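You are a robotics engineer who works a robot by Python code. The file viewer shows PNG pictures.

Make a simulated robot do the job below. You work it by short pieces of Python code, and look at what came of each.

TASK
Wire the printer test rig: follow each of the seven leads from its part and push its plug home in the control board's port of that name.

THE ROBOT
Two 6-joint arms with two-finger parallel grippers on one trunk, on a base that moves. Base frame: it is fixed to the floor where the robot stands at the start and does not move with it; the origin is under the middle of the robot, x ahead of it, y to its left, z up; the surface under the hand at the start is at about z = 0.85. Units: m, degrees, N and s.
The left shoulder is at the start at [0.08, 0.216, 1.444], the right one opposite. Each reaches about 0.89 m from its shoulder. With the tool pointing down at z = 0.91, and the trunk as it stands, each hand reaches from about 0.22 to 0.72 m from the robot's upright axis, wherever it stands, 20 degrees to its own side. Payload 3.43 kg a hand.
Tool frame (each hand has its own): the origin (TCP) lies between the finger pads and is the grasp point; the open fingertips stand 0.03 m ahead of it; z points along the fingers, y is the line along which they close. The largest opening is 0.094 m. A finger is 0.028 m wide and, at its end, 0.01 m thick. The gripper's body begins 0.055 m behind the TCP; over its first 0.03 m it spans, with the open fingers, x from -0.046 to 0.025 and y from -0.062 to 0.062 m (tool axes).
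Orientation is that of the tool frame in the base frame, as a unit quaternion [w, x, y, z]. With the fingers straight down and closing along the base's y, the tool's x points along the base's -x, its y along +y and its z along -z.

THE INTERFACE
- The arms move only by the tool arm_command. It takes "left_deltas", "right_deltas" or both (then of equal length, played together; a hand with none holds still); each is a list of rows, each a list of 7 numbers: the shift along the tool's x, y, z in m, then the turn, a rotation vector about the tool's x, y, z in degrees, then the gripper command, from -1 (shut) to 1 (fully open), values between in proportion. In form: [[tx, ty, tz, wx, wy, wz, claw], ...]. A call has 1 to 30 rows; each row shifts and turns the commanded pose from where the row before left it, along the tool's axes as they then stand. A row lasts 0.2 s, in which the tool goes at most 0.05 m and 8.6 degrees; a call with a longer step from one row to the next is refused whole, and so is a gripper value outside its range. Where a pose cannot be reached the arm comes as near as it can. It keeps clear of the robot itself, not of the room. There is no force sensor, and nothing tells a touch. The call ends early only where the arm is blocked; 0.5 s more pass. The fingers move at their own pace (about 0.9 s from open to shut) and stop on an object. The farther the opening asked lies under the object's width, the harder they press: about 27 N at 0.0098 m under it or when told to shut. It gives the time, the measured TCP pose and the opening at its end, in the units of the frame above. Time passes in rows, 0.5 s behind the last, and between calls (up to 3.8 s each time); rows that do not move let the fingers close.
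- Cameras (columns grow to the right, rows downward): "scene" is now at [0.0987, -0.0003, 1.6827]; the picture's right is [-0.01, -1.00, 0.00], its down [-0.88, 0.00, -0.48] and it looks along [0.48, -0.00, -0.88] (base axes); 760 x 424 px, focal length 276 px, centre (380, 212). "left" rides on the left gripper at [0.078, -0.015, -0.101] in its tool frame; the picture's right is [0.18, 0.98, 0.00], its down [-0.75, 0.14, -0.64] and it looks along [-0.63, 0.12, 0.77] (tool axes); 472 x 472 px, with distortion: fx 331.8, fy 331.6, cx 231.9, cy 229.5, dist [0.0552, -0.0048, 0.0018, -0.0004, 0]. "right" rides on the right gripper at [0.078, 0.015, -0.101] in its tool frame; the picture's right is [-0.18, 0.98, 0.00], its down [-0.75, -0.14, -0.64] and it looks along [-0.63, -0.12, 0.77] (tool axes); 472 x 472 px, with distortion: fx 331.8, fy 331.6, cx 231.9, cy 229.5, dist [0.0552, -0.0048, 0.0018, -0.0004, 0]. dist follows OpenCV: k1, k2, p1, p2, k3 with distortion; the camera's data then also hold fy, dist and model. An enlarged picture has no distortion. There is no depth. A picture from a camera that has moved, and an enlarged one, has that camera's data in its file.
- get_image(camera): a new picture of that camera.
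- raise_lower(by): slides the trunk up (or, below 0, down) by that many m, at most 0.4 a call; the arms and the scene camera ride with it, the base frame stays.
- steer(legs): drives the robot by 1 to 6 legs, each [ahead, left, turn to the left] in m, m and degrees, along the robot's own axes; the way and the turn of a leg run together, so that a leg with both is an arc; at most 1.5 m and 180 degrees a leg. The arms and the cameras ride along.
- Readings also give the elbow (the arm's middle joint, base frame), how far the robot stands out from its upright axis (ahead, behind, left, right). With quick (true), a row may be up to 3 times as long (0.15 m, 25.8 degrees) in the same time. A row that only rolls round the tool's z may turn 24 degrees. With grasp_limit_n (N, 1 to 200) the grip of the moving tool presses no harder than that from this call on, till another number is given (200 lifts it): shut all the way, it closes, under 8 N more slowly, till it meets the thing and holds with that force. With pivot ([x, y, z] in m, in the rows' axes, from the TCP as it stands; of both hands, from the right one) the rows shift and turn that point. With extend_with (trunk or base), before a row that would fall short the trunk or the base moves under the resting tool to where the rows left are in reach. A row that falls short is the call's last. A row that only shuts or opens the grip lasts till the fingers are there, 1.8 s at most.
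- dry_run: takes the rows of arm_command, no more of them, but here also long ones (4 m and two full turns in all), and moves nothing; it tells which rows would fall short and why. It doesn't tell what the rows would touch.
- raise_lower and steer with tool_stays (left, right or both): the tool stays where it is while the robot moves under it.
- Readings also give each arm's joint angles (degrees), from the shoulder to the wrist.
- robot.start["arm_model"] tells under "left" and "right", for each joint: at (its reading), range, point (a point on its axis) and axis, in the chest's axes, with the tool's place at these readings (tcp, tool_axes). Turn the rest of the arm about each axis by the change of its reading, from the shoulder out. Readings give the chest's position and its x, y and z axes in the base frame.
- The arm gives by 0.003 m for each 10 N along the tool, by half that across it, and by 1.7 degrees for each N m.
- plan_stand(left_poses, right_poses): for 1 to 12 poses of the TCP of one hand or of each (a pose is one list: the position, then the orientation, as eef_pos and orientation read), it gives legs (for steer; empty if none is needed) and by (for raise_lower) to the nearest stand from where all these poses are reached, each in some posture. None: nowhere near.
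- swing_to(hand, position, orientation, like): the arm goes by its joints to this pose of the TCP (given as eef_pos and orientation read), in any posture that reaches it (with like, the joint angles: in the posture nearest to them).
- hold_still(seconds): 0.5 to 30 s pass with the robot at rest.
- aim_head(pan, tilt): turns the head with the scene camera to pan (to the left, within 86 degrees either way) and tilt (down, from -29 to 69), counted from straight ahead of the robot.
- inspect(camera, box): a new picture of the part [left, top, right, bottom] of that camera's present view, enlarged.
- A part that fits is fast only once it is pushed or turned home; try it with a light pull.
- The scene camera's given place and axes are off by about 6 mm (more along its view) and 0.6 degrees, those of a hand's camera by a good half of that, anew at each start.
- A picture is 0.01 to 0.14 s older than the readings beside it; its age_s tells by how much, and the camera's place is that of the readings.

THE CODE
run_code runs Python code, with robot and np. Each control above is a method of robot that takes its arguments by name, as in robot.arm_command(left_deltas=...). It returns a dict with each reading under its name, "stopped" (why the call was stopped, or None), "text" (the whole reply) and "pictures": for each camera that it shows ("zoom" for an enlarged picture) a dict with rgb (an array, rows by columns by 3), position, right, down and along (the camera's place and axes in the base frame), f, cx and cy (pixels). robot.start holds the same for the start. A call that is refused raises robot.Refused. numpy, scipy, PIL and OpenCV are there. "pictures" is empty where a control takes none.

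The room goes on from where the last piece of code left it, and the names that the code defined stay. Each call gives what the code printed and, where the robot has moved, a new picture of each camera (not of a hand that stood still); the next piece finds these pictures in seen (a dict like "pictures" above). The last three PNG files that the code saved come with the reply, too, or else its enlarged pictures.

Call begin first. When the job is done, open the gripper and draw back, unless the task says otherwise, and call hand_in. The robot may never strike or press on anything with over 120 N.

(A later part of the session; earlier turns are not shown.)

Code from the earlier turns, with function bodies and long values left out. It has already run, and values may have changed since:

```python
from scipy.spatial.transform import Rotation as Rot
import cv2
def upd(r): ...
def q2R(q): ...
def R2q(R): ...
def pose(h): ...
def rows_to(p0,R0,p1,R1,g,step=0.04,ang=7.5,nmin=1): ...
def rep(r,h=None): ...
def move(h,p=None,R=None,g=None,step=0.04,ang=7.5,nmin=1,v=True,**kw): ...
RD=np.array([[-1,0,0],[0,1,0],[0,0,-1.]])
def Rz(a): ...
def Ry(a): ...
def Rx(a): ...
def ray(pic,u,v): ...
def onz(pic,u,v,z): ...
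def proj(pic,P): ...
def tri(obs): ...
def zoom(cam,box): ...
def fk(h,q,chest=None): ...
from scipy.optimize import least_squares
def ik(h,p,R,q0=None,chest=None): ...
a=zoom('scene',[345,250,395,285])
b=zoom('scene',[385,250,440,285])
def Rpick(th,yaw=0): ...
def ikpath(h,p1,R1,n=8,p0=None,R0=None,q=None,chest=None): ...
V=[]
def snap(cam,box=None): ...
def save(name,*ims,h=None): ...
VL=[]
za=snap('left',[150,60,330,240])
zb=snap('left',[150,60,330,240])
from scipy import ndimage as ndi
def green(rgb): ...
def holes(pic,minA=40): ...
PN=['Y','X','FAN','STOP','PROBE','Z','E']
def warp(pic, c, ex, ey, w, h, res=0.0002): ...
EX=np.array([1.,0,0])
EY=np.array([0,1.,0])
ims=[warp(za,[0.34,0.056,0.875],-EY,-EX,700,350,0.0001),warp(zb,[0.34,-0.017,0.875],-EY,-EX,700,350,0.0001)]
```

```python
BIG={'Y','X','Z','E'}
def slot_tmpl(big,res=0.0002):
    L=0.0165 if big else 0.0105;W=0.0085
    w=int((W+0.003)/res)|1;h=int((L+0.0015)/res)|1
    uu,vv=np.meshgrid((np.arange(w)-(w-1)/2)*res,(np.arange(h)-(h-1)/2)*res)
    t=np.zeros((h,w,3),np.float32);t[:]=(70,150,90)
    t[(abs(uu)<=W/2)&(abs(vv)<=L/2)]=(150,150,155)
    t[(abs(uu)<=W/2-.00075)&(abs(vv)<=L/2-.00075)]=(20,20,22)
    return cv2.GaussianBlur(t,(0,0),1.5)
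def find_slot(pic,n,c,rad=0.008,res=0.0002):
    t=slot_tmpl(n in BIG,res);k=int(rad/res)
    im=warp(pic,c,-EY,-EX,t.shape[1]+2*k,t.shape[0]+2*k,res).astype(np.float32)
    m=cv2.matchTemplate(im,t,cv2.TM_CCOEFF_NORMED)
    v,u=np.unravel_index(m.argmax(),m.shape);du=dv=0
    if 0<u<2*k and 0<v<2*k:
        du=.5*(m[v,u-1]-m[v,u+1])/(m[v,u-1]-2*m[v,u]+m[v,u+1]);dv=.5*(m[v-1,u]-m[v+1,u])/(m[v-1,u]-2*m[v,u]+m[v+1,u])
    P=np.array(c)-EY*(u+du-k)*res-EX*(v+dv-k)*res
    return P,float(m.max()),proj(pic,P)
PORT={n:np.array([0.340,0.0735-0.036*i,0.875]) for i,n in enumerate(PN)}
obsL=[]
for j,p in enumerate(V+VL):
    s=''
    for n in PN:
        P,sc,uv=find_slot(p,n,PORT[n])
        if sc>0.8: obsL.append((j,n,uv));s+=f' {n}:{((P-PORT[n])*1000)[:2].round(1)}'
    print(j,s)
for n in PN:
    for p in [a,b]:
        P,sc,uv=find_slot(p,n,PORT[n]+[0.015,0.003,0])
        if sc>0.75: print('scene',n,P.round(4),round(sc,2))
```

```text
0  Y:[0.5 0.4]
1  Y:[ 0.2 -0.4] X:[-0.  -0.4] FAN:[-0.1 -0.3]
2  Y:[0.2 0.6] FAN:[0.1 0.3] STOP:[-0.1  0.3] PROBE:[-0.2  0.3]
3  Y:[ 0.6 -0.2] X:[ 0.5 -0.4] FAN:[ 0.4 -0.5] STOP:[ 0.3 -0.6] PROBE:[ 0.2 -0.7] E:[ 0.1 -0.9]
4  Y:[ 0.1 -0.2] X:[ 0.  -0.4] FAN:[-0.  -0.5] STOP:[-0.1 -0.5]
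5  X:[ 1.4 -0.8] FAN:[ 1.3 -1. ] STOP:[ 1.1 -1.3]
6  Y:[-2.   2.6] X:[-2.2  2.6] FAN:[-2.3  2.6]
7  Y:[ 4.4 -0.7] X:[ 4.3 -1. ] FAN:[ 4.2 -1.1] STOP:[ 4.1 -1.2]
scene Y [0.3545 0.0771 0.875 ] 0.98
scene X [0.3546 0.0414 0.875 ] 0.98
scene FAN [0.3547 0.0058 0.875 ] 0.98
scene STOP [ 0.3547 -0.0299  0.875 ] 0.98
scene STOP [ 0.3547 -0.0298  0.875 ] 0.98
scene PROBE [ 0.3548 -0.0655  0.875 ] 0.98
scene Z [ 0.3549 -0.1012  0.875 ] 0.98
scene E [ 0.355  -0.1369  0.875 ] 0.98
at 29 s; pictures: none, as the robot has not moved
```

```python
CAL={'left':np.zeros(6),'right':np.zeros(6)}
def corr(pic,c=None,d=None):
    # c: mount shift (camera axes, m) + rot (camera axes, rad); d: reading error (world shift, world rot about tcp)
    if c is None: c=CAL[pic['cam']]
    M=np.array([pic['right'],pic['down'],pic['along']]).T
    U,_,Vt=np.linalg.svd(M);M=U@Vt
    o=np.array(pic['position'])+M@c[:3];M=M@Rot.from_rotvec(c[3:]).as_matrix()
    if d is not None:
        t=pic['tcp'][0];Rr=Rot.from_rotvec(d[3:]).as_matrix();o=t+d[:3]+Rr@(o-t);M=Rr@M
    q=dict(pic);q['position']=o;q['right'],q['down'],q['along']=M.T
    return q
V[0]['tcp']=(np.array([0.392,0.0584,0.9497]),RD);V[0]['cam']='left'
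def port_xyz(b,n):
    i=PN.index(n)-3
    return np.array([b[0]+np.sin(b[3])*i*0.036,b[1]-np.cos(b[3])*i*0.036,b[2]])
def bundle(views,obs,b0=[0.34,-0.0345,0.875,0]):
    nv=len(views)
    def f(x):
        b=x[:4];C={'left':x[4:10],'right':x[10:16]};D=x[16:].reshape(nv,6)
        ps=[corr(p,C[p['cam']],D[j]) for j,p in enumerate(views)]
        res=[(proj(ps[j],port_xyz(b,n))-uv)/(0.3*ps[j]['f']/331.8) for j,n,uv in obs]
        pr=[x[4:16]/np.array(([0.003]*3+[0.006]*3)*2),(D/np.array([0.0007]*3+[0.002]*3)).ravel()]
        return np.concatenate(res+pr)
    s=least_squares(f,np.r_[b0,np.zeros(12+6*nv)],x_scale=0.001)
    cov=np.linalg.inv(s.jac.T@s.jac);sd=np.sqrt(np.diag(cov))
    print('board',s.x[:4].round(4),sd[:4].round(4));print('L',s.x[4:10].round(4),sd[4:10].round(4));print('R',s.x[10:16].round(4),sd[10:16].round(4))
    print((s.x[16:].reshape(nv,6)*1000).round(1),'cost',s.cost,len(obs))
    return s.x
views=V+VL;obs=list(obsL)
x=bundle(views,obs)
```

```text
board [ 3.433e-01 -2.940e-02  8.755e-01  2.000e-04] [0.0009 0.0009 0.003  0.0046]
L [ 0.0048  0.003   0.0025 -0.0008  0.0008 -0.003 ] [0.001  0.0021 0.0024 0.0045 0.0035 0.0038]
R [-0. -0. -0.  0.  0.  0.] [0.003 0.003 0.003 0.006 0.006 0.006]
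[[-0.1 -0.4 -0.1 -0.3  0.   0.2]
 [ 0.1  0.   0.4 -0.2 -0.1  0.2]
 [ 0.4 -0.6  0.2 -0.4 -0.2 -0.5]
 [ 0.1  0.3 -0.2  0.3 -0.1 -0.2]
 [ 0.4  0.2  0.   0.1 -0.2 -0.5]
 [-0.3  0.6 -0.5  0.1  0.3  0.4]
 [-0.  -0.1  0.4 -0.1  0.   0.6]
 [-0.6  0.  -0.2 -0.1  0.3 -0.1]] cost 6.087371605033685 28
at 29 s; pictures: none, as the robot has not moved
```

```python
CAL['left']=x[4:10];B=x[:4]
p=snap('left',[0,80,236,316]);p2=snap('left',[236,100,472,336])
t,R=p['tcp']
def grid(im,res,step=0.005):
    im=im.copy();h,w=im.shape[:2];k=step/res
    for i in range(-40,41):
        u=int(round((w-1)/2+i*k));v=int(round((h-1)/2+i*k));col=(255,0,0) if i==0 else (255,255,0)
        if 0<=u<w: im[::4,u]=col
        if 0<=v<h: im[v,::4]=col
    return im
ims=[]
for pp,sy in [(p,-1),(p2,1)]:
    for cc in [pp,corr(pp)]:
        ims.append(grid(np.clip(warp(cc,t+R@[0,sy*0.047,0],R[:,0],R[:,2],300,450,0.0002)*1.6,0,255).astype(np.uint8),0.0002))
save('a.png',*ims)
```

```text
at 29 s; pictures: a.png
```

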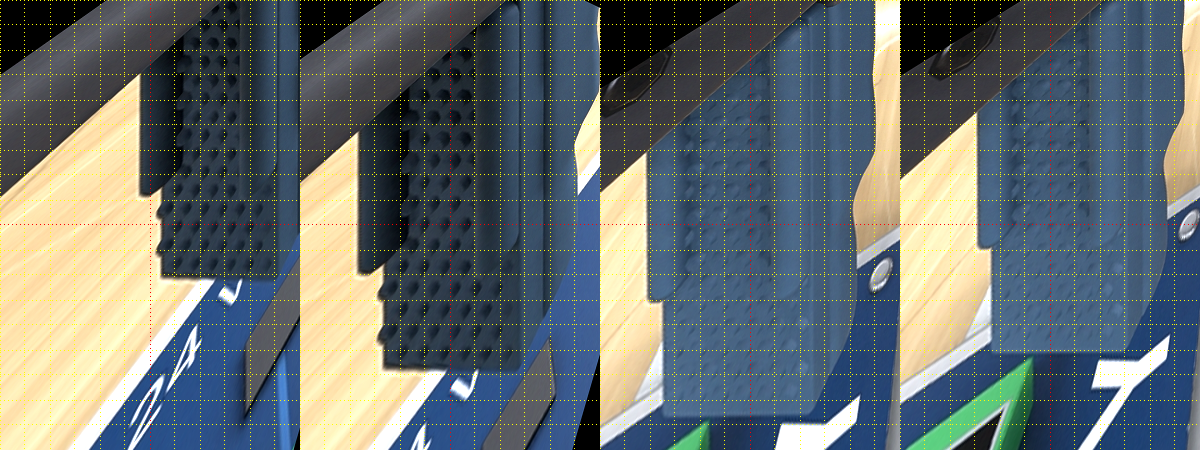

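```python
r=move('left',[0.42,0.25,0.96],RD)
R=Rx(-35)@Rz(-100)@RD
print(R)
for q in ikpath('left',[0.36,0.36,0.96],R): print(q)
```

```text
left [0.4174 0.2481 0.962 ] [0.002 0.003 1.    0.001] gap 0.0941 j [5.6, -1.0, 0.0, 113.2, 0.1, -112.1, -5.9]
t 31.4 stopped None
[[ 0.17364818  0.98480775  0.        ]
 [ 0.80670728 -0.14224426 -0.57357644]
 [-0.56486252  0.0996005  -0.81915204]]
(array([  10.5,   -3.5,    0. ,  115.8,    4.3, -109.3,  -21.3]), 0.0)
(array([  16.3,   -5.1,    0. ,  116.9,    9.6, -107.8,  -37.4]), 0.0)
(array([  22.3,   -5.6,    0. ,  116.7,   15.2, -107.9,  -53.8]), 0.0)
(array([  28.1,   -5. ,    0. ,  115.2,   20.6, -109.8,  -69.9]), 0.0)
(array([  33.3,   -3.4,    0. ,  112.5,   25.1, -112.9,  -85.5]), 0.0)
(array([  37.2,   -1.8,    0. ,  108.6,   28.3, -115. , -100.7]), 0.0079)
(array([  39.8,   -0.3,    0. ,  103.7,   30.1, -115. , -115.6]), 0.0272)
(array([  41.5,    1.8,    0. ,   97.9,   30.4, -115. , -130.5]), 0.0481)
at 31 s; pictures: scene, left
```

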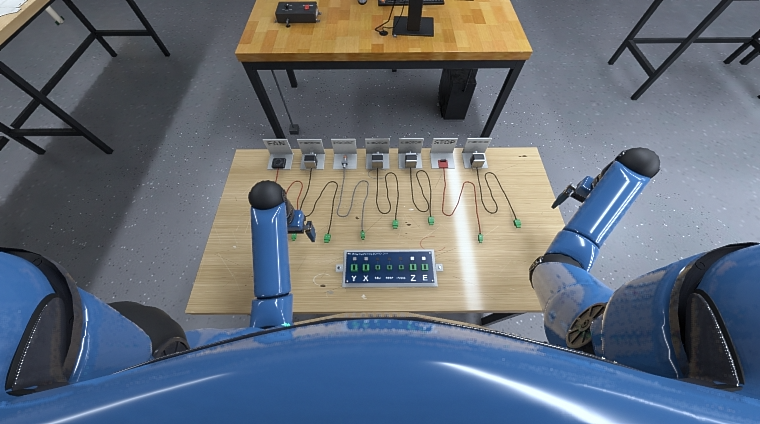

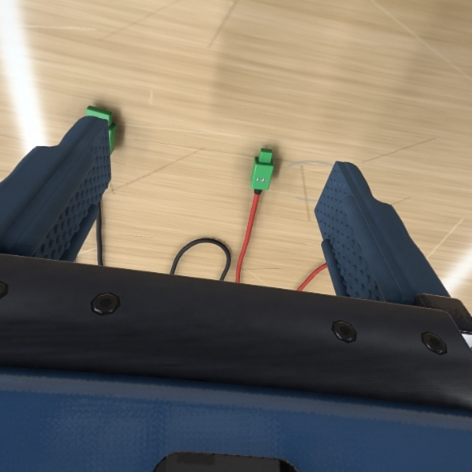

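```python
fan1=snap('left',[223,130,303,210])
cand=[]
for px in [0.28,0.32]:
  for py in [0.18,0.22,0.26]:
    for tilt in [20,30,40]:
      for yaw in [-90,-110]:
        R=Rx(-tilt)@Rz(yaw)@RD;p=np.array([px,py,0.93])
        q,e=ik('left',p,R)
        if e>0.0005: continue
        cam={'position':p+R@[0.078,-0.015,-0.101],'right':R@[0.18,0.98,0],'down':R@[-0.75,0.14,-0.64],'along':R@[-0.63,0.12,0.77],'f':331.8,'cx':232,'cy':230}
        print(px,py,tilt,yaw,q,proj(cam,[0.17,0,0.85]).round())
```

```text
0.28 0.18 20 -90 [   9.7  -24.4    0.   125.4   20.3 -103.6  -95.3] [ 90. 229.]
0.28 0.18 20 -110 [   9.7  -24.4    0.   125.4   20.3 -103.6 -115.3] [149. 259.]
0.28 0.18 30 -90 [  18.4  -23.2    0.   121.9   29.7 -106.7 -101.7] [ 96. 193.]
0.28 0.18 30 -110 [  18.4  -23.2    0.   121.9   29.7 -106.7 -121.7] [145. 225.]
0.28 0.18 40 -90 [  25.6  -21.4    0.   117.1   38.3 -110.6 -106.6] [ 99. 156.]
0.28 0.18 40 -110 [  25.6  -21.4    0.   117.1   38.3 -110.6 -126.6] [139. 191.]
0.28 0.22 20 -90 [  20.4  -22.6    0.   124.2   19.7 -107.8 -105.3] [ 98. 248.]
0.28 0.22 20 -110 [  20.4  -22.6    0.   124.3   19.7 -107.8 -125.3] [162. 274.]
0.28 0.22 30 -90 [  28.1  -20.6    0.   120.1   28.4 -112.1 -110.1] [104. 210.]
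0.28 0.22 30 -110 [  28.1  -20.6    0.   120.1   28.4 -112.1 -130.1] [159. 237.]
0.28 0.26 20 -90 [  29.7  -19.8    0.   122.3   18.6 -111.6 -114.2] [104. 264.]
0.28 0.26 20 -110 [  29.7  -19.8    0.   122.3   18.6 -111.6 -134.2] [173. 286.]
0.32 0.18 20 -90 [   8.1  -17.8    0.   120.8   20.5 -105.   -93.1] [ 45. 223.]
0.32 0.18 20 -110 [   8.1  -17.8    0.   120.8   20.5 -105.  -113.1] [112. 263.]
0.32 0.18 30 -90 [  15.5  -16.9    0.   117.4   30.2 -106.8  -98.2] [ 51. 187.]
0.32 0.18 30 -110 [  15.5  -16.9    0.   117.4   30.2 -106.8 -118.2] [108. 230.]
0.32 0.18 40 -90 [  21.8  -15.5    0.   112.6   39.2 -109.3 -102.4] [ 54. 149.]
0.32 0.18 40 -110 [  21.8  -15.5    0.   112.6   39.2 -109.3 -122.4] [101. 197.]
0.32 0.22 20 -90 [  17.2  -16.3    0.   119.7   20.1 -108.3 -101.6] [ 57. 243.]
0.32 0.22 20 -110 [  17.2  -16.3    0.   119.7   20.1 -108.3 -121.6] [128. 277.]
0.32 0.22 30 -90 [  24.   -14.7    0.   115.6   29.4 -111.3 -105.6] [ 65. 204.]
0.32 0.22 30 -110 [  24.   -14.7    0.   115.6   29.4 -111.3 -125.6] [125. 242.]
0.32 0.22 40 -90 [  29.5  -12.8    0.   110.3   37.9 -114.5 -108.6] [ 69. 165.]
0.32 0.22 40 -110 [  29.5  -12.8    0.   110.3   37.9 -114.5 -128.6] [119. 206.]
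0.32 0.26 20 -90 [  25.5  -14.     0.   117.7   19.4 -111.5 -109.5] [ 67. 259.]
0.32 0.26 20 -110 [  25.5  -14.     0.   117.7   19.4 -111.5 -129.5] [142. 289.]
at 31 s; pictures: 077_zoom.png
```

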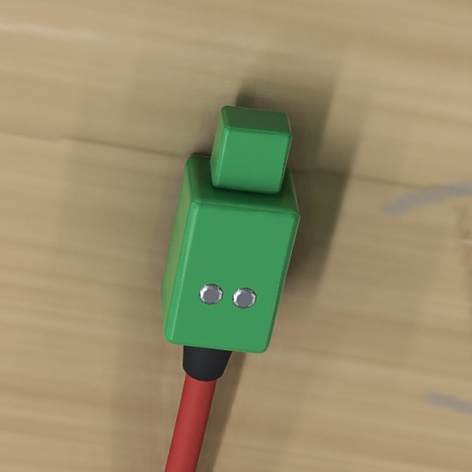

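```python
def look(h,P,half=40):
    p=snap(h);u,v=proj(corr(p),P)
    u=np.clip(u,half,472-half);v=np.clip(v,half,472-half)
    return snap(h,[u-half,v-half,u+half,v+half])
r=move('left',[0.42,0.17,0.93],RD);y1=look('left',[0.447,0.168,0.857],45)
r=move('left',[0.47,0.17,0.93],Rz(-50)@RD);y2=look('left',[0.447,0.168,0.857],45)
r=move('left',[0.42,0.2,0.96],Rz(-70)@RD)
R=Rx(-33)@Rz(-115)@RD
print(ikpath('left',[0.30,0.18,0.94],R,4))
r=move('left',[0.30,0.18,0.94],R)
tv=snap('left')
save('a.png',y1,y2)
```

```text
left [0.4244 0.1713 0.9281] [ 0.    -0.003  1.    -0.001] gap 0.0941 j [-7.3, -0.8, 0.0, 107.0, 0.1, -106.2, 7.6]
t 32.6 stopped None
left [0.4707 0.1721 0.9299] [-0.002  0.425  0.905  0.002] gap 0.0941 j [-6.6, 6.3, 0.0, 99.1, -0.3, -105.5, -43.8]
t 34.3 stopped None
left [0.4196 0.1972 0.9624] [ 0.004  0.573  0.82  -0.001] gap 0.0941 j [-2.8, -1.1, 0.0, 113.5, 0.4, -112.0, -67.0]
t 35.3 stopped None
[(array([   1.4,   -7.2,    0. ,  118.7,    8.9, -108.8,  -79.2]), 0.0), (array([   6.8,  -12.7,    0. ,  121.4,   17.7, -106.5,  -93.3]), 0.0), (array([  12.9,  -16.8,    0. ,  121.9,   26.1, -106.6, -109. ]), 0.0), (array([  19.1,  -19.5,    0. ,  120.5,   33.1, -109.6, -125.1]), 0.0)]
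left [0.3002 0.1798 0.9415] [ 0.241  0.807  0.516 -0.153] gap 0.0941 j [19.4, -19.6, 0.0, 120.3, 33.3, -109.3, -125.3]
t 37.3 stopped None
at 37 s; pictures: scene, left, a.png
```

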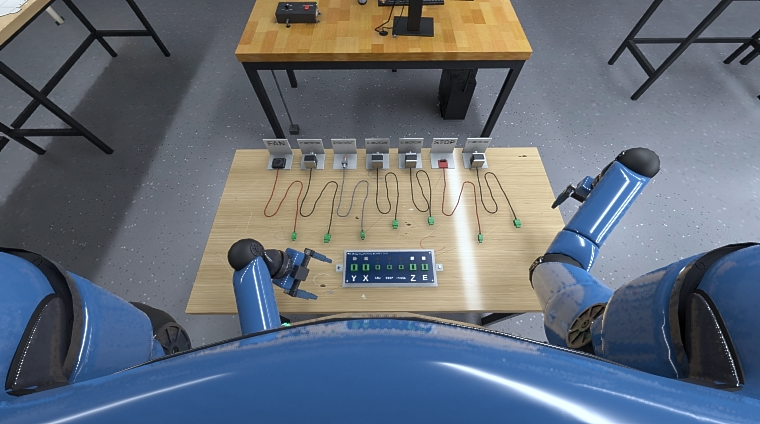

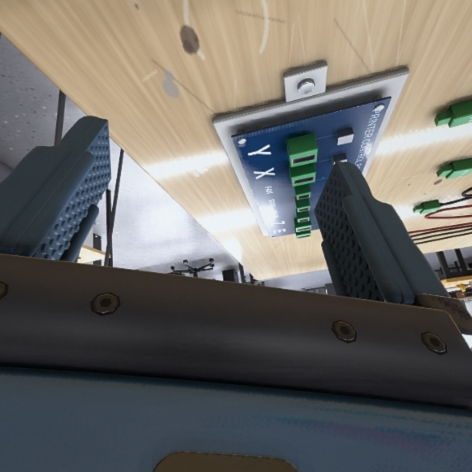

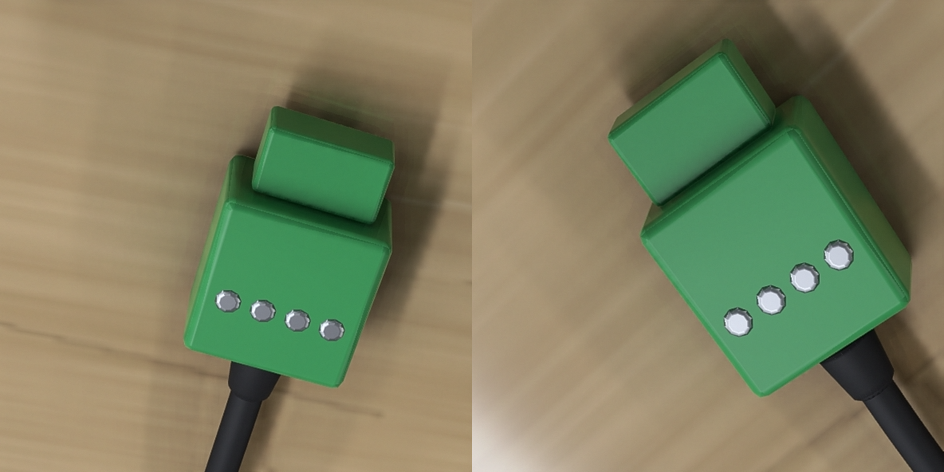

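```python
tc=corr(tv)
for P in [[0.22,0,0.85],[0.18,0,0.85],[0.15,0,0.85],[0.12,0,0.85],[0.08,0,0.85],[0.15,0,0.7],[0.2,0,0.6],[0.25,0,0.3],[0.3,0,0.2],[0.3,-0.2,0.2]]: print(P,proj(tc,P).round())
print('edge',onz(tc,0,35,0.85),onz(tc,170,193,0.85))
c1,c2=corr(y1),corr(y2)
pts={'s1':((228,301),(738-472,322)),'s4':((331,330),(838-472,255)),'bl':((186,346),(758-472,396)),'br':((340,386),(909-472,299)),'fl':((230,200),(642-472,236)),'fr':((390,243),(792-472,127)),'nl':((268,127),(610-472,138)),'nr':((393,161),(720-472,52))}
T={}
for k,(a1,a2) in pts.items():
    T[k],e=tri([(c1,*a1),(c2,*a2)]);print(k,T[k].round(4),e)
zt=T['bl'][2]
save('a.png',grid(warp(c2,[0.45,0.172,zt],-EY,-EX,450,500,0.0001),0.0001),grid(warp(corr(fan1),[0.455,0.28,zt],-EY,-EX,450,500,0.0001),0.0001))
```

```text
[0.22, 0, 0.85] [175. 202.]
[0.18, 0, 0.85] [138. 209.]
[0.15, 0, 0.85] [111. 215.]
[0.12, 0, 0.85] [ 84. 221.]
[0.08, 0, 0.85] [ 49. 228.]
[0.15, 0, 0.7] [107.  95.]
[0.2, 0, 0.6] [141.  17.]
[0.25, 0, 0.3] [ 159. -160.]
[0.3, 0, 0.2] [ 186. -219.]
[0.3, -0.2, 0.2] [219. -62.]
edge [0.21987549 0.20142061 0.85      ] [0.22343065 0.02152956 0.85      ]
s1 [0.4526 0.1668 0.8628] [array([-8.6,  6.6]), array([  1.1, -12.9])]
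s4 [0.454  0.1786 0.8628] [array([-8.4,  6.2]), array([  1.3, -12.9])]
bl [0.4594 0.1631 0.8626] [array([-8.1,  6.4]), array([  1.2, -12. ])]
br [0.4617 0.181  0.8621] [array([-8.5,  6.4]), array([  1.5, -13.3])]
fl [0.441  0.1653 0.8617] [array([-9.5,  7.2]), array([  0.9, -14.2])]
fr [0.4428 0.1829 0.8615] [array([-10. ,   7.1]), array([  1.3, -15.7])]
nl [0.4334 0.1682 0.8584] [array([-8.1,  5.9]), array([  0.7, -12.2])]
nr [0.4344 0.1816 0.8591] [array([-9.6,  6.7]), array([  1., -15.])]
at 37 s; pictures: a.png
```

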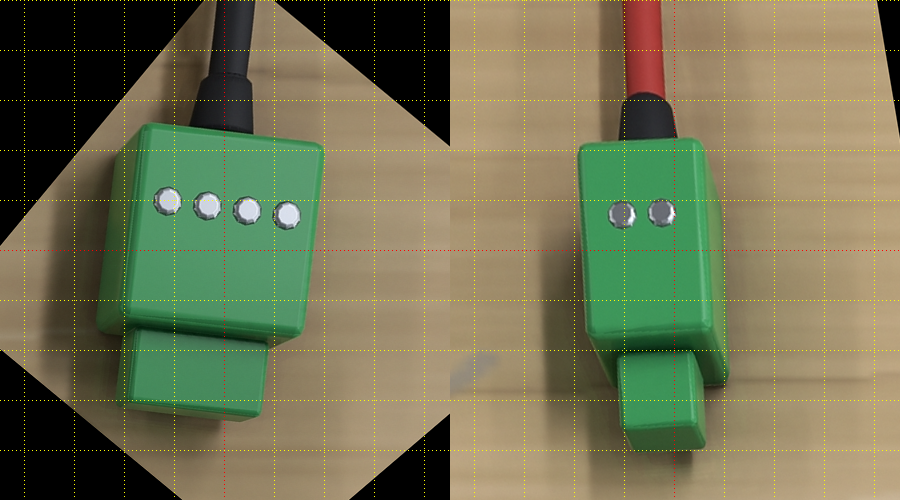

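```python
PLUG={'FAN':(0.454,0.282),'Y':(0.451,0.173),'PROBE':(0.457,0.058),'E':(0.497,-0.05),'X':(0.509,-0.17),'STOP':(0.446,-0.326),'Z':(0.497,-0.46)}
def Rins(side,th=45):
    # side=+1: hand on the left of the port (screw face toward +y)
    Rp=np.array([[0,0,-1.],[0,0,0],[0,0,0]]).T
    n=np.array([0,side,0.]);a=np.array([0,0,-1.]);w=np.cross(n,a)
    P1=np.array([a,w,n]).T;P0=np.array([[-1.,0,0],[0,-1.,0],[0,0,1.]]).T
    return P1@P0.T@Rpick(th)
print(Rins(1).round(2),Rins(-1).round(2))
for bx in [0.055]:
  for h,names in [('left',['FAN','Y','X']),('right',['STOP','PROBE','Z','E'])]:
    for n in names:
        best=[]
        for cz in [1.2,1.25,1.3,1.35,1.4,1.45,1.5]:
            p=np.array([PLUG[n][0]+0.016,PLUG[n][1],0.882])
            q,e=ik(h,p,Rpick(45),q0=[0,40,0,30,0,-110,0],chest=[bx,0,cz])
            if e<0.0005: best.append((cz,float(q[3]),float(q[5])))
        print(h,n,best)
        sd=1 if h=='left' else -1;best=[]
        for cz in [1.3,1.4,1.5]:
            p=port_xyz(B,n)+[0,sd*0.025,0.03]
            q,e=ik(h,p,Rins(sd),q0=[0,0,0,100,0,-100,0],chest=[bx,0,cz]);best.append((cz,q.tolist(),e))
        print('    ins',best)
```

```text
[[ 0.    1.    0.  ]
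 [ 0.71  0.   -0.71]
 [-0.71  0.   -0.71]] [[ 0.   -1.    0.  ]
 [-0.71  0.    0.71]
 [-0.71  0.   -0.71]]
left FAN [(1.5, 28.2, -105.4)]
    ins [(1.3, [-10.6, -20.2, 0.0, 135.7, 45.0, -100.7, -64.6], 0.0), (1.4, [-10.6, -23.0, 0.0, 119.3, 44.1, -87.1, -78.0], 0.0), (1.5, [-10.6, -20.5, 0.0, 99.4, 46.1, -74.7, -90.5], 0.0)]
left Y [(1.5, 32.6, -107.6)]
    ins [(1.3, [8.9, -20.4, 0.0, 135.8, 49.7, -113.8, -77.1], 0.0), (1.4, [9.0, -23.2, 0.0, 119.4, 45.3, -100.8, -91.9], 0.0), (1.5, [9.0, -20.7, 0.0, 99.5, 44.3, -88.4, -104.2], 0.0)]
left X [(1.2, 4.1, -114.0)]
    ins [(1.3, [-0.9, -20.8, 0.0, 136.1, 47.7, -107.0, -71.0], 0.0), (1.4, [-0.9, -23.6, 0.0, 119.7, 45.1, -93.7, -85.0], 0.0), (1.5, [-0.9, -21.0, 0.0, 99.8, 45.6, -81.5, -97.4], 0.0)]
right STOP [(1.5, 28.1, -104.7)]
    ins [(1.3, [-4.5, -20.7, 0.0, 136.0, 46.8, -104.6, -68.6], 0.0), (1.4, [-4.5, -23.5, 0.0, 119.6, 44.8, -91.2, -82.5], 0.0), (1.5, [-4.5, -21.0, 0.0, 99.7, 45.9, -78.9, -94.9], 0.0)]
right PROBE [(1.4, 36.4, -114.8)]
    ins [(1.3, [5.4, -20.7, 0.0, 136.0, 49.1, -111.2, -74.9], 0.0), (1.4, [5.4, -23.4, 0.0, 119.6, 45.3, -98.2, -89.4], 0.0), (1.5, [5.4, -20.9, 0.0, 99.7, 44.9, -85.8, -101.7], 0.0)]
right Z []
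    ins [(1.3, [13.4, -20.8, 0.0, 135.2, 49.8, -115.0, -81.0], 0.0104), (1.4, [14.9, -22.4, 0.0, 118.9, 45.1, -105.2, -96.0], 0.0), (1.5, [14.9, -20.0, 0.0, 99.0, 43.2, -92.6, -108.2], 0.0)]
right E []
    ins [(1.3, [19.1, -21.5, 0.0, 133.9, 49.0, -115.0, -86.7], 0.0337), (1.4, [23.7, -20.4, 0.0, 117.6, 44.2, -111.7, -102.1], 0.0), (1.5, [23.7, -18.2, 0.0, 97.7, 40.9, -98.7, -114.3], 0.0)]
at 37 s; pictures: none, as the robot has not moved
```

```python
r=move('left',[0.40,0.28,0.96],Rz(-40)@RD)
r=move('left',[0.40,0.42,0.97],Rz(15)@RD)
r=move('right',[0.42,-0.36,0.97],RD)
r=upd(robot.steer(legs=[[0.055,0,0]]));print(r['text'])
```

```text
left [0.4011 0.2826 0.9579] [-0.003  0.343  0.939  0.001] gap 0.0941 j [11.6, -2.7, 0.0, 114.4, -0.3, -111.9, -51.9]
t 40.1 stopped None
left [0.3977 0.4193 0.9691] [-0.002 -0.13   0.992  0.001] gap 0.0941 j [32.6, 5.4, 0.0, 107.4, -0.1, -112.8, -17.7]
t 42.2 stopped None
right [ 0.4206 -0.3622  0.9707] [0.002 0.    1.    0.002] gap 0.0939 j [23.4, 4.2, 0.0, 109.1, 0.3, -113.0, -23.2]
t 43.9 stopped None
time: 45.5
left_eef_pos: [0.4557, 0.419, 0.9684]
left_orientation: [-0.001, -0.129, 0.992, 0.001]
left_finger_gap: 0.0941
left_joint angles: [32.6, 5.3, 0.0, 107.5, 0.0, -112.7, -17.8]
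left_elbow: [0.194, 0.2549, 1.0859]
right_eef_pos: [0.4778, -0.3624, 0.9708]
right_orientation: [0.002, 0.001, 1.0, 0.003]
right_finger_gap: 0.0939
right_joint angles: [23.5, 4.3, 0.0, 109.0, 0.4, -113.2, -23.1]
right_elbow: [0.1936, -0.2393, 1.0839]
trunk travel left (down, up): [-0.775, 0.065]
robot x, y, heading: [0.0564, -0.0019, -0.1]
stands out: [0.473, 0.372, 0.483, 0.424]
chest position: [0.0591, 0.0012, 1.4433]
chest axes: [[1.0, -0.0001, -0.0024], [0.0001, 1.0, 0.0], [0.0024, 0.0, 1.0]]
head pan, tilt: [-0.3, 61.1]
at 46 s; pictures: scene, right, left
```

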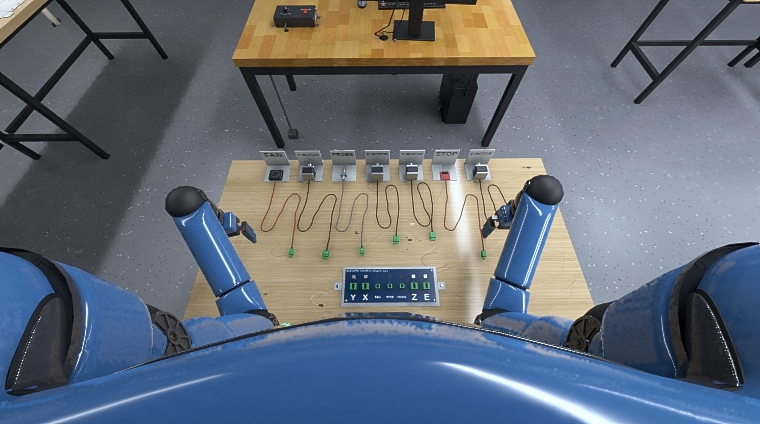

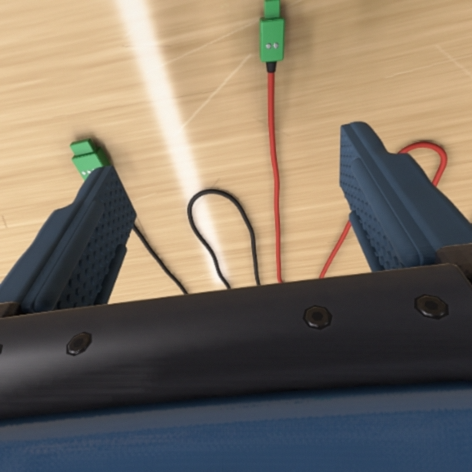

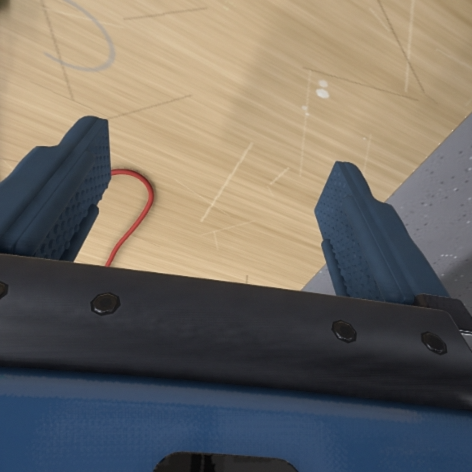

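```python
r=upd(robot.raise_lower(by=0.04));print(r['trunk travel left (down, up)'])
def addview(h,rad=0.012,thr=0.8,names=PN):
    robot.hold_still(seconds=0.5);p=snap(h);views.append(p);j=len(views)-1;s=''
    pc=corr(p)
    for n in names:
        c=port_xyz(B,n);uv0=proj(pc,c)
        if not(5<uv0[0]<467 and 5<uv0[1]<300): continue
        P,sc,uv=find_slot(pc,n,c,rad)
        if sc>thr: obs.append((j,n,uv));s+=f' {n}:{((P-c)*1000)[:2].round(1)}'
    print('view',j,s);return p
ps=[]
for pos,R in [([0.36,-0.1,0.945],RD),([0.35,-0.03,0.94],RD),([0.34,-0.03,0.98],RD),([0.345,-0.02,0.94],Rz(40)@RD),([0.345,-0.04,0.94],Rz(-35)@RD),([0.345,-0.04,0.945],Rz(85)@RD),([0.345,-0.05,0.95],Rx(25)@Rz(90)@RD)]:
    q,e=ik('right',np.array(pos),R);print(q,e)
    if e>0.001: continue
    r=move('right',pos,R,v=False);ps.append(addview('right'))
save('a.png',*ps[-3:])
```

```text
[-0.815, 0.025]
[ -27.1  -16.2    0.   117.3    0.  -101.1   27.1] 0.0
view 8  FAN:[-1.7  1.3] STOP:[-1.7  0.2] PROBE:[-1.5 -0.9] Z:[-1.5 -1.8] E:[-1.2 -2.6]
[ -40.7  -11.3    0.   112.3    0.  -101.    40.7] 0.0
view 9  Y:[-1.3  0.6] X:[-1.2 -0.4] FAN:[-1.1 -1.3] STOP:[-1. -2.] Z:[-0.9 -3.4] E:[-0.8 -3.8]
[ -42.1  -11.5    0.   119.7   -0.  -108.2   42.1] 0.0
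view 10  Y:[-1.   0.6] X:[-0.9 -0.3] FAN:[-0.7 -1.1] STOP:[-0.7 -1.9] PROBE:[-0.5 -2.6] E:[-0.2 -3.9]
[ -42.9  -10.8    0.   111.8    0.  -101.     2.9] 0.0
view 11  X:[-0.5 -1.8] FAN:[-0.4 -2.6] STOP:[-0.3 -3.4] PROBE:[-0.1 -4. ]
[ -39.8  -12.9    0.   113.7    0.  -100.8   74.8] 0.0
view 12  FAN:[-2.   2.4] STOP:[-1.9  1.8] Z:[-1.8  0.5]
[ -39.8  -12.8    0.   114.5    0.  -101.7  -45.2] 0.0
view 13  X:[ 1.6 -1.6] FAN:[ 1.8 -2.4] STOP:[ 1.9 -3.2] PROBE:[ 2.  -3.9]
[-20.5 -20.9   0.  118.3  23.3 -88.2 -68.3] 0.0
view 14  Y:[ 1.  -3.7] X:[ 1.4 -4. ] FAN:[ 1.5 -4.5] STOP:[ 1.7 -4.5] PROBE:[ 2.  -4.7]
at 64 s; pictures: scene, right, left, a.png
```

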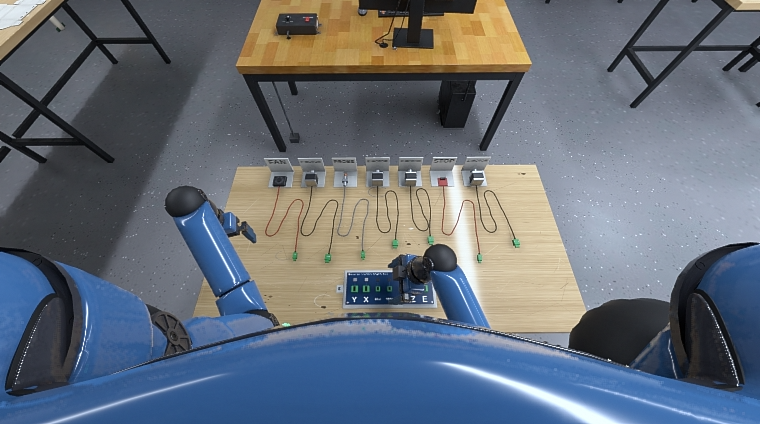

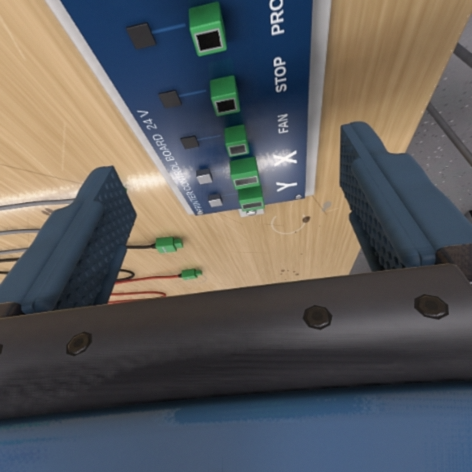

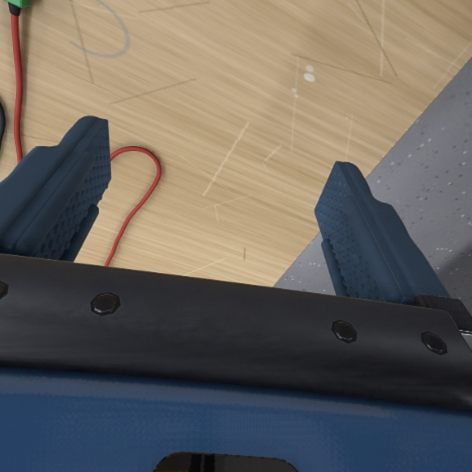

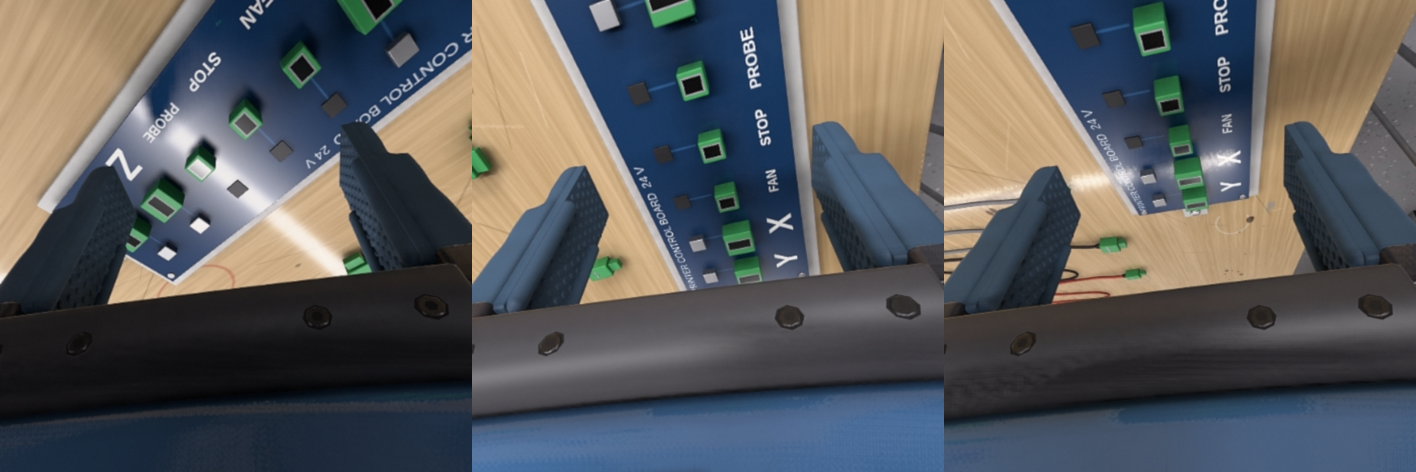

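```python
x=bundle(views,obs);B=x[:4];CAL['left']=x[4:10];CAL['right']=x[10:16]
# right at insertion posture, well above the board
R=Rins(-1);pos=[0.343,-0.07,0.945];print(ikpath('right',pos,R,3))
r=move('right',pos,R);pr=addview('right',0.005,0.75)
sc=snap('scene',[340,215,500,320])
save('a.png',pr)
```

```text
board [ 0.3445 -0.0298  0.8766  0.0026] [0.0004 0.0004 0.0015 0.0034]
L [ 0.0041  0.0043  0.0022 -0.0015  0.0018 -0.0049] [0.0007 0.0013 0.0012 0.0045 0.0031 0.0029]
R [ 0.0024  0.0012  0.0044 -0.0018 -0.0049 -0.0013] [0.0006 0.0013 0.0011 0.0029 0.0027 0.0028]
[[-0.2 -0.4 -0.1 -0.2  0.1  0.2]
 [ 0.1 -0.   0.4 -0.2 -0.1  0.2]
 [ 0.5 -0.7  0.2 -0.5 -0.3 -0.4]
 [ 0.2  0.2 -0.2  0.3 -0.1 -0.1]
 [ 0.5  0.2  0.   0.1 -0.2 -0.4]
 [-0.3  0.5 -0.5  0.1  0.3  0.4]
 [ 0.4  0.4  0.5  0.1 -0.2  0.5]
 [-0.6 -0.5 -0.3 -0.4  0.3  0. ]
 [ 0.   0.2 -0.6 -0.4 -0.1 -0.5]
 [-0.5  0.4  0.1 -0.4  0.3  0.1]
 [-0.7  0.5 -0.7  0.7  0.6 -0.4]
 [ 0.   0.1  0.3  0.2 -0.  -0.3]
 [ 0.2 -1.2  0.3 -0.7 -0.1  0.5]
 [ 0.   0.2 -0.  -0.1 -0.   0.4]
 [ 0.2  0.1  0.5  0.3 -0.1 -0.1]] cost 15.1993358316189 61
[(array([-13.8, -22.3,   0. , 116.7,  30.8, -86.6, -75.7]), 0.0), (array([ -6.9, -23. ,   0. , 114.5,  38.1, -86.9, -83.5]), 0.0), (array([ -0.2, -23. ,   0. , 111.5,  45. , -88.7, -90.9]), 0.0)]
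right [ 0.343  -0.068   0.9449] [-0.271  0.654 -0.651 -0.275] gap 0.0939 j [-0.5, -22.9, 0.0, 111.6, 45.3, -89.0, -90.7]
t 64.5 stopped None
view 15  Y:[-0.3  0.7] X:[-0.3  0.4] FAN:[-0.3  0.4] STOP:[-0.2  0.3] PROBE:[-0.2  0.5]
at 65 s; pictures: scene, right, a.png
```

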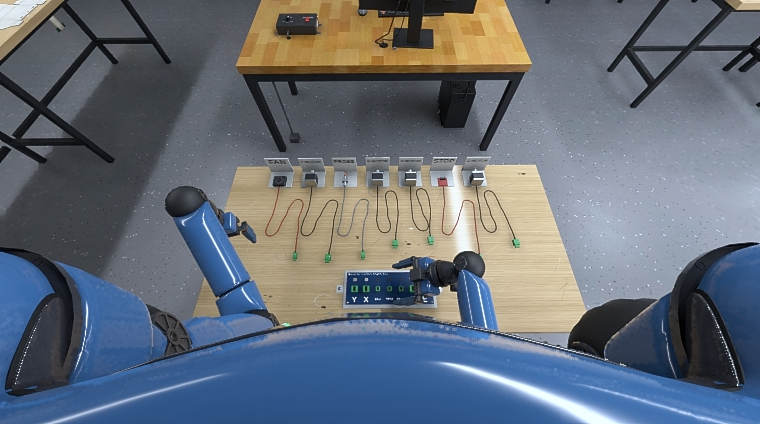

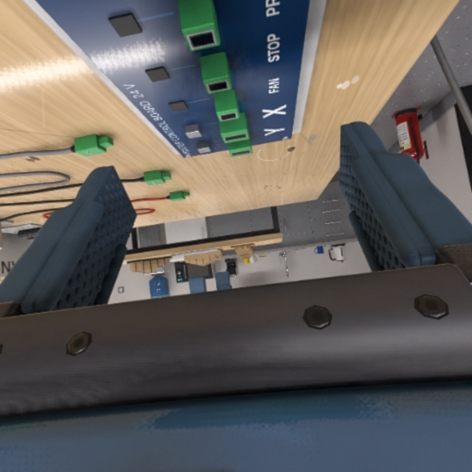

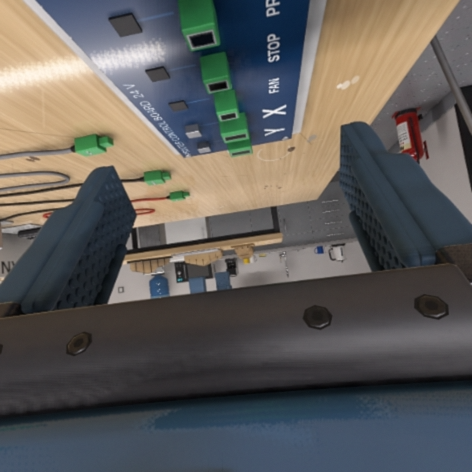

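```python
r=move('right',[0.40,-0.16,0.945],RD)
r=move('left',[0.40,0.22,0.98],Rz(-45)@RD)
for pos,R in [([0.345,0.04,0.945],Rz(-85)@RD),([0.345,0.05,0.95],Rx(-25)@Rz(-90)@RD),([0.345,0.05,0.945],Rins(1)),([0.345,0.09,0.965],Rx(-55)@Rz(-90)@RD)]:
    q,e=ik('left',np.array(pos),R);print(q,e)
    if e>0.001: continue
    r=move('left',pos,R,v=False);pl=addview('left',0.005,0.75)
t,R=pose('right')
save('a.png',grid(warp(corr(pl),t+R@[0.03,0.015,-0.06],-R[:,0],R[:,2],500,500,0.0005),0.0005,0.01))
```

```text
right [ 0.3991 -0.1611  0.947 ] [ 0.001  0.002  1.    -0.005] gap 0.0939 j [-12.2, -13.5, 0.0, 115.4, -0.6, -101.9, 12.4]
t 68.3 stopped None
left [0.4004 0.2216 0.9766] [ 0.     0.385  0.923 -0.001] gap 0.0941 j [1.4, -13.5, 0.0, 121.2, 0.2, -107.7, -46.6]
t 70.4 stopped None
[ -39.7  -12.7    0.   114.3    0.  -101.6  -45.3] 0.0
view 16  Y:[-0.3  0.5] FAN:[-0.4  0.7] STOP:[-0.4  0.9] PROBE:[-0.5  1. ]
[-20.8 -21.1   0.  118.3  23.3 -88.  -68.2] 0.0
view 17  X:[-1.5  0.4] FAN:[-1.5  0.3]
[ -5.7 -22.7   0.  111.2  44.9 -84.9 -87. ] 0.0
view 18  Z:[-1.5  3. ] E:[-1.3  2.7]
[ 11.4 -22.1   0.  109.4  54.1 -97.8 -98.7] 0.0
view 19  Z:[-1.6  3.2] E:[-1.5  3.1]
at 77 s; pictures: scene, right, left, a.png
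```

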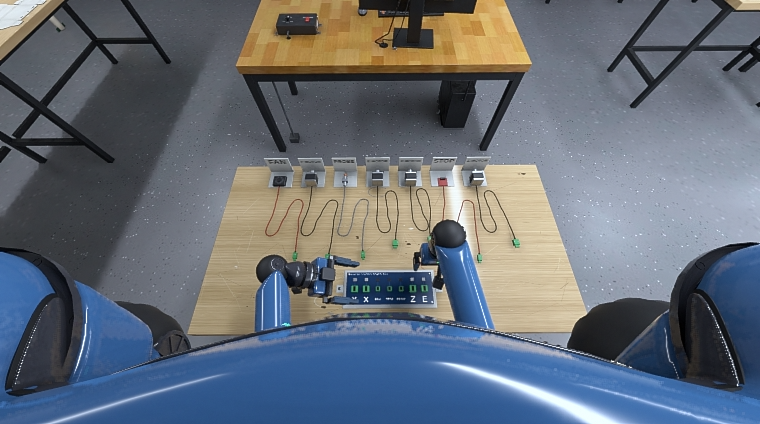

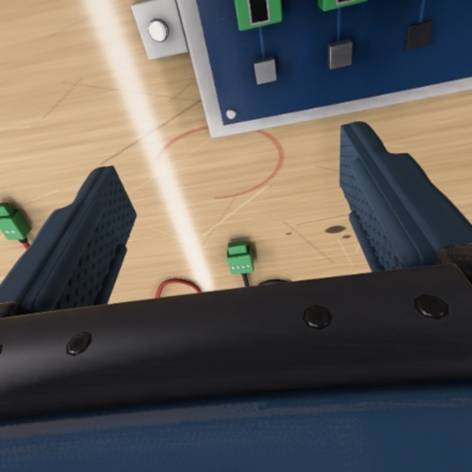

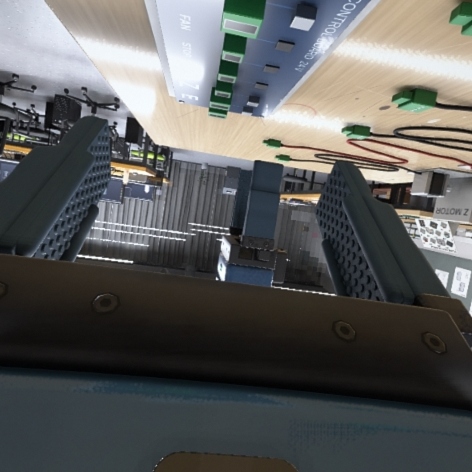

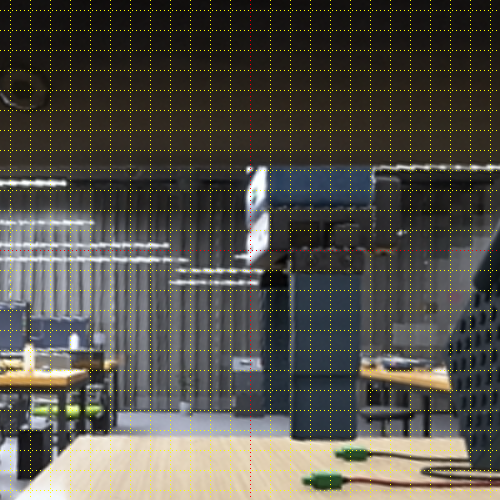

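```python
x=bundle(views,obs);B=x[:4];CAL['left']=x[4:10];CAL['right']=x[10:16]
pos=[0.345,0.07,1.03];R=Rx(-60)@Rz(-90)@RD;print(ik('left',np.array(pos),R))
r=move('left',pos,R);pl=snap('left',[120,40,360,280])
t,R=pose('right')
save('a.png',grid(np.clip(warp(corr(pl),t+R@[0.03,0.015,-0.06],-R[:,0],R[:,2],600,600,0.0004)*1.5,0,255).astype(np.uint8),0.0004,0.01))
```

```text
board [ 0.3443 -0.0294  0.8759  0.0024] [0.0003 0.0003 0.0008 0.0029]
L [ 0.0046  0.0036  0.0026 -0.003   0.0022 -0.0047] [0.0006 0.0008 0.0006 0.0028 0.0027 0.0025]
R [ 0.0027  0.0006  0.0047 -0.0016 -0.0053 -0.0013] [0.0005 0.0009 0.0006 0.0023 0.0025 0.0024]
[[-0.2 -0.4 -0.1 -0.3  0.1  0.2]
 [ 0.  -0.1  0.4 -0.3 -0.1  0.2]
 [ 0.4 -0.8  0.1 -0.6 -0.2 -0.5]
 [ 0.1  0.1 -0.3  0.  -0.  -0.2]
 [ 0.4  0.1 -0.   0.  -0.2 -0.4]
 [-0.3  0.4 -0.6 -0.   0.4  0.3]
 [ 0.1  0.2  0.5  0.1 -0.   0.5]
 [-0.5 -0.5 -0.3 -0.5  0.2  0.1]
 [-0.1  0.3 -0.6 -0.3 -0.  -0.5]
 [-0.6  0.5  0.  -0.2  0.3  0.1]
 [-0.8  0.6 -0.7  0.8  0.7 -0.4]
 [ 0.1  0.4  0.3  0.3 -0.  -0.3]
 [-0.1 -1.1  0.3 -0.7  0.   0.5]
 [ 0.1  0.7  0.   0.  -0.   0.4]
 [ 0.2  0.3  0.6  0.3 -0.1 -0.1]
 [ 0.3 -0.3 -0.1  0.1 -0.2 -0.4]
 [-0.4 -0.2  0.4 -0.4  0.3  0.3]
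 [ 0.6  0.  -0.1  0.2 -0.4 -0. ]
 [ 0.4 -0.1  0.3 -0.2 -0.2  0.2]
 [ 0.4 -0.   0.2 -0.2 -0.3  0.5]] cost 18.88344247807134 76
(array([   8.4,  -23. ,    0. ,  119.2,   60.6, -100.4,  -88.7]), 0.0)
left [0.3452 0.0696 1.0328] [ 0.349  0.614  0.612 -0.354] gap 0.0941 j [8.5, -22.7, 0.0, 119.5, 60.4, -101.1, -88.2]
t 77.8 stopped None
at 78 s; pictures: scene, left, a.png
```

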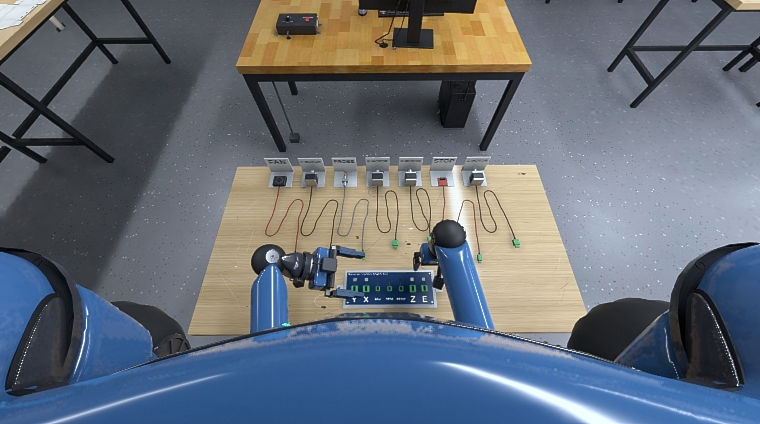

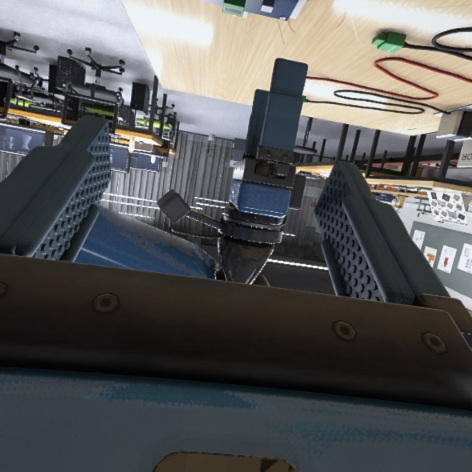

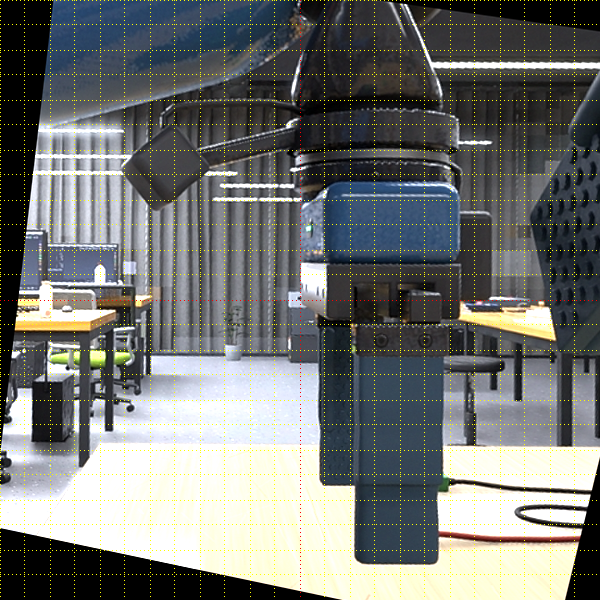

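```python
# plug frame: origin = centre of the shoulder face, x = toward nose, z = screw face, y = z cross x
def dims(n): return (0.018,0.014) if n in BIG else (0.012,0.008)
_sph=np.array([[i,j,k] for i in(-1,0,1) for j in(-1,0,1) for k in(-1,0,1) if (i,j,k)!=(0,0,0)],float);_sph/=np.linalg.norm(_sph,axis=1)[:,None]
def rbox(x0,x1,w,h,r=0.0007):
    c=np.array([[a,b,c_] for a in(x0+r,x1-r) for b in(-w/2+r,w/2-r) for c_ in(-h/2+r,h/2-r)])
    return (c[:,None]+r*_sph[None]).reshape(-1,3)
def plug_parts(n):
    W,w=dims(n);return [rbox(-0.020,0,W,0.012),rbox(-0.002,0.008,w,0.006)]
def screws(n): return np.array([[-0.013,y,0.0064] for y in ([-.006,-.002,.002,.006] if n in BIG else [-.002,.002])])
def raster(pic,parts,p,R):
    m=np.zeros(pic['rgb'].shape[:2],np.uint8)
    for P in parts:
        uv=proj(pic,p+P@R.T);hull=cv2.convexHull(np.round(uv*16).astype(np.int32))
        cv2.fillConvexPoly(m,hull,255,cv2.LINE_AA,4)
    return m.astype(np.float32)/255
def gsoft(rgb):
    f=cv2.GaussianBlur(rgb.astype(np.float32),(0,0),0.7);r,g,b=f[...,0],f[...,1],f[...,2]
    s=(g-np.maximum(r,b*0.95))/(g+12)
    return np.clip((s-0.04)/0.16,0,1)
def fingermask(rgb):
    f=cv2.GaussianBlur(rgb.astype(np.float32),(0,0),1.0);r,g,b=f[...,0],f[...,1],f[...,2]
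    m=(b>g*1.03)&(b>r*1.25)
    return ndi.binary_dilation(ndi.binary_opening(m,iterations=2),iterations=3)
def fit_plug(pics,n,p0,R0,dof,sig=(12,5,2),occl=False,prior=None):
    # dof: list of 6-vectors (plug axes: shift m, turn rad)
    parts=plug_parts(n);D=np.array(dof,float);x=np.zeros(len(D))
    def PR(x):
        d=x@D;return p0+R0@d[:3],R0@Rot.from_rotvec(d[3:]).as_matrix()
    gs=[gsoft(p['rgb']) for p in pics]
    ws=[(~fingermask(p['rgb'])).astype(np.float32) if occl else np.ones(p['rgb'].shape[:2],np.float32) for p in pics]
    for s in sig:
        def f(x):
            p,R=PR(x)
            o=[cv2.GaussianBlur((raster(pc,parts,p,R)-g)*w,(0,0),s)[::2,::2].ravel() for pc,g,w in zip(pics,gs,ws)]
            if prior is not None: o.append(x*np.array(prior))
            return np.concatenate(o).astype(float)
        for it in range(8):
            r0=f(x);J=np.array([(f(x+e*0.2)-f(x-e*0.2))/0.4 for e in np.eye(len(x))]).T
            dx=-np.linalg.solve(J.T@J+1e-3*np.eye(len(x)),J.T@r0);x=x+np.clip(dx,-3,3)
            if abs(dx).max()<0.01: break
    return (*PR(x),x,float(r0@r0))
def overlay(pic,n,p,R,im=None,col=(255,0,255)):
    im=np.ascontiguousarray(pic['rgb']).copy() if im is None else im
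    W,w=dims(n)
    for x0,x1,ww,hh in [(-0.02,0,W,0.012),(0,0.008,w,0.006)]:
        c=np.array([[a,b,c_] for a in(x0,x1) for b in(-ww/2,ww/2) for c_ in(-hh/2,hh/2)])
        uv=proj(pic,p+c@R.T)
        for i in range(8):
            for k in(1,2,4):
                if not i&k: cv2.line(im,tuple(np.round(uv[i]*16).astype(int).tolist()),tuple(np.round(uv[i|k]*16).astype(int).tolist()),col,1,cv2.LINE_AA,4)
    for u,v in proj(pic,p+screws(n)@R.T): cv2.drawMarker(im,(int(round(u)),int(round(v))),(255,0,0),cv2.MARKER_CROSS,7,1)
    return im
MM=0.001;DG=np.radians(3)
TABLE_DOF=[[MM,0,0,0,0,0],[0,MM,0,0,0,0],[0,0,0,0,0,DG]]
ZT=0.850
def locate(h,n,xy,yaw=0,half=None):
    P=np.array([xy[0],xy[1],ZT+0.006])
    p=corr(snap(h));m=green(p['rgb']);lab,k=ndi.label(m);uv=proj(p,P)
    cs=[(np.linalg.norm(np.array(ndi.center_of_mass(lab==i))[::-1]-uv),i) for i in range(1,k+1) if (lab==i).sum()>60]
    i=min(cs)[1];v,u=ndi.center_of_mass(lab==i);P=onz(p,u,v,ZT+0.007);P[2]=ZT+0.006
    if half is None: half=max(40,332*0.024/np.linalg.norm(P-p['position']))
    z=corr(look(h,P,half));R0=Rz(180+yaw)
    pp,RR,x,c=fit_plug([z],n,P+R0[:,0]*0.007,R0,TABLE_DOF)
    yw=np.degrees(np.arctan2(-RR[1,0],-RR[0,0]))
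    print(n,'shoulder',pp.round(4),'yaw',round(yw,1),'cost',round(c,1))
    return pp,RR,yw,z
r=move('left',[0.40,0.25,1.0],Rz(-30)@RD)
r=move('left',[0.45,0.36,1.0],RD)
r=move('right',[0.47,-0.055,0.945],RD)
pE,RE,yE,z=locate('right','E',PLUG['E'])
save('a.png',overlay(z,'E',pE,RE))
```

```text
left [0.4003 0.2536 0.9977] [ 0.002  0.255  0.967 -0.002] gap 0.0941 j [8.2, -12.3, 0.0, 123.7, 0.3, -111.2, -37.6]
t 80.7 stopped None
left [0.4515 0.3595 0.9989] [ 0.    -0.001  1.     0.   ] gap 0.0941 j [24.5, 0.3, 0.0, 111.6, 0.0, -111.8, -24.4]
t 82.0 stopped None
right [ 0.4671 -0.0547  0.9455] [-0.003  0.001  1.    -0.002] gap 0.0939 j [-25.8, 2.2, 0.0, 99.4, -0.1, -102.0, 25.9]
t 83.4 stopped None
E shoulder [ 0.492  -0.0538  0.856 ] yaw -4.0 cost 464.8
at 83 s; pictures: scene, right, left, a.png
```

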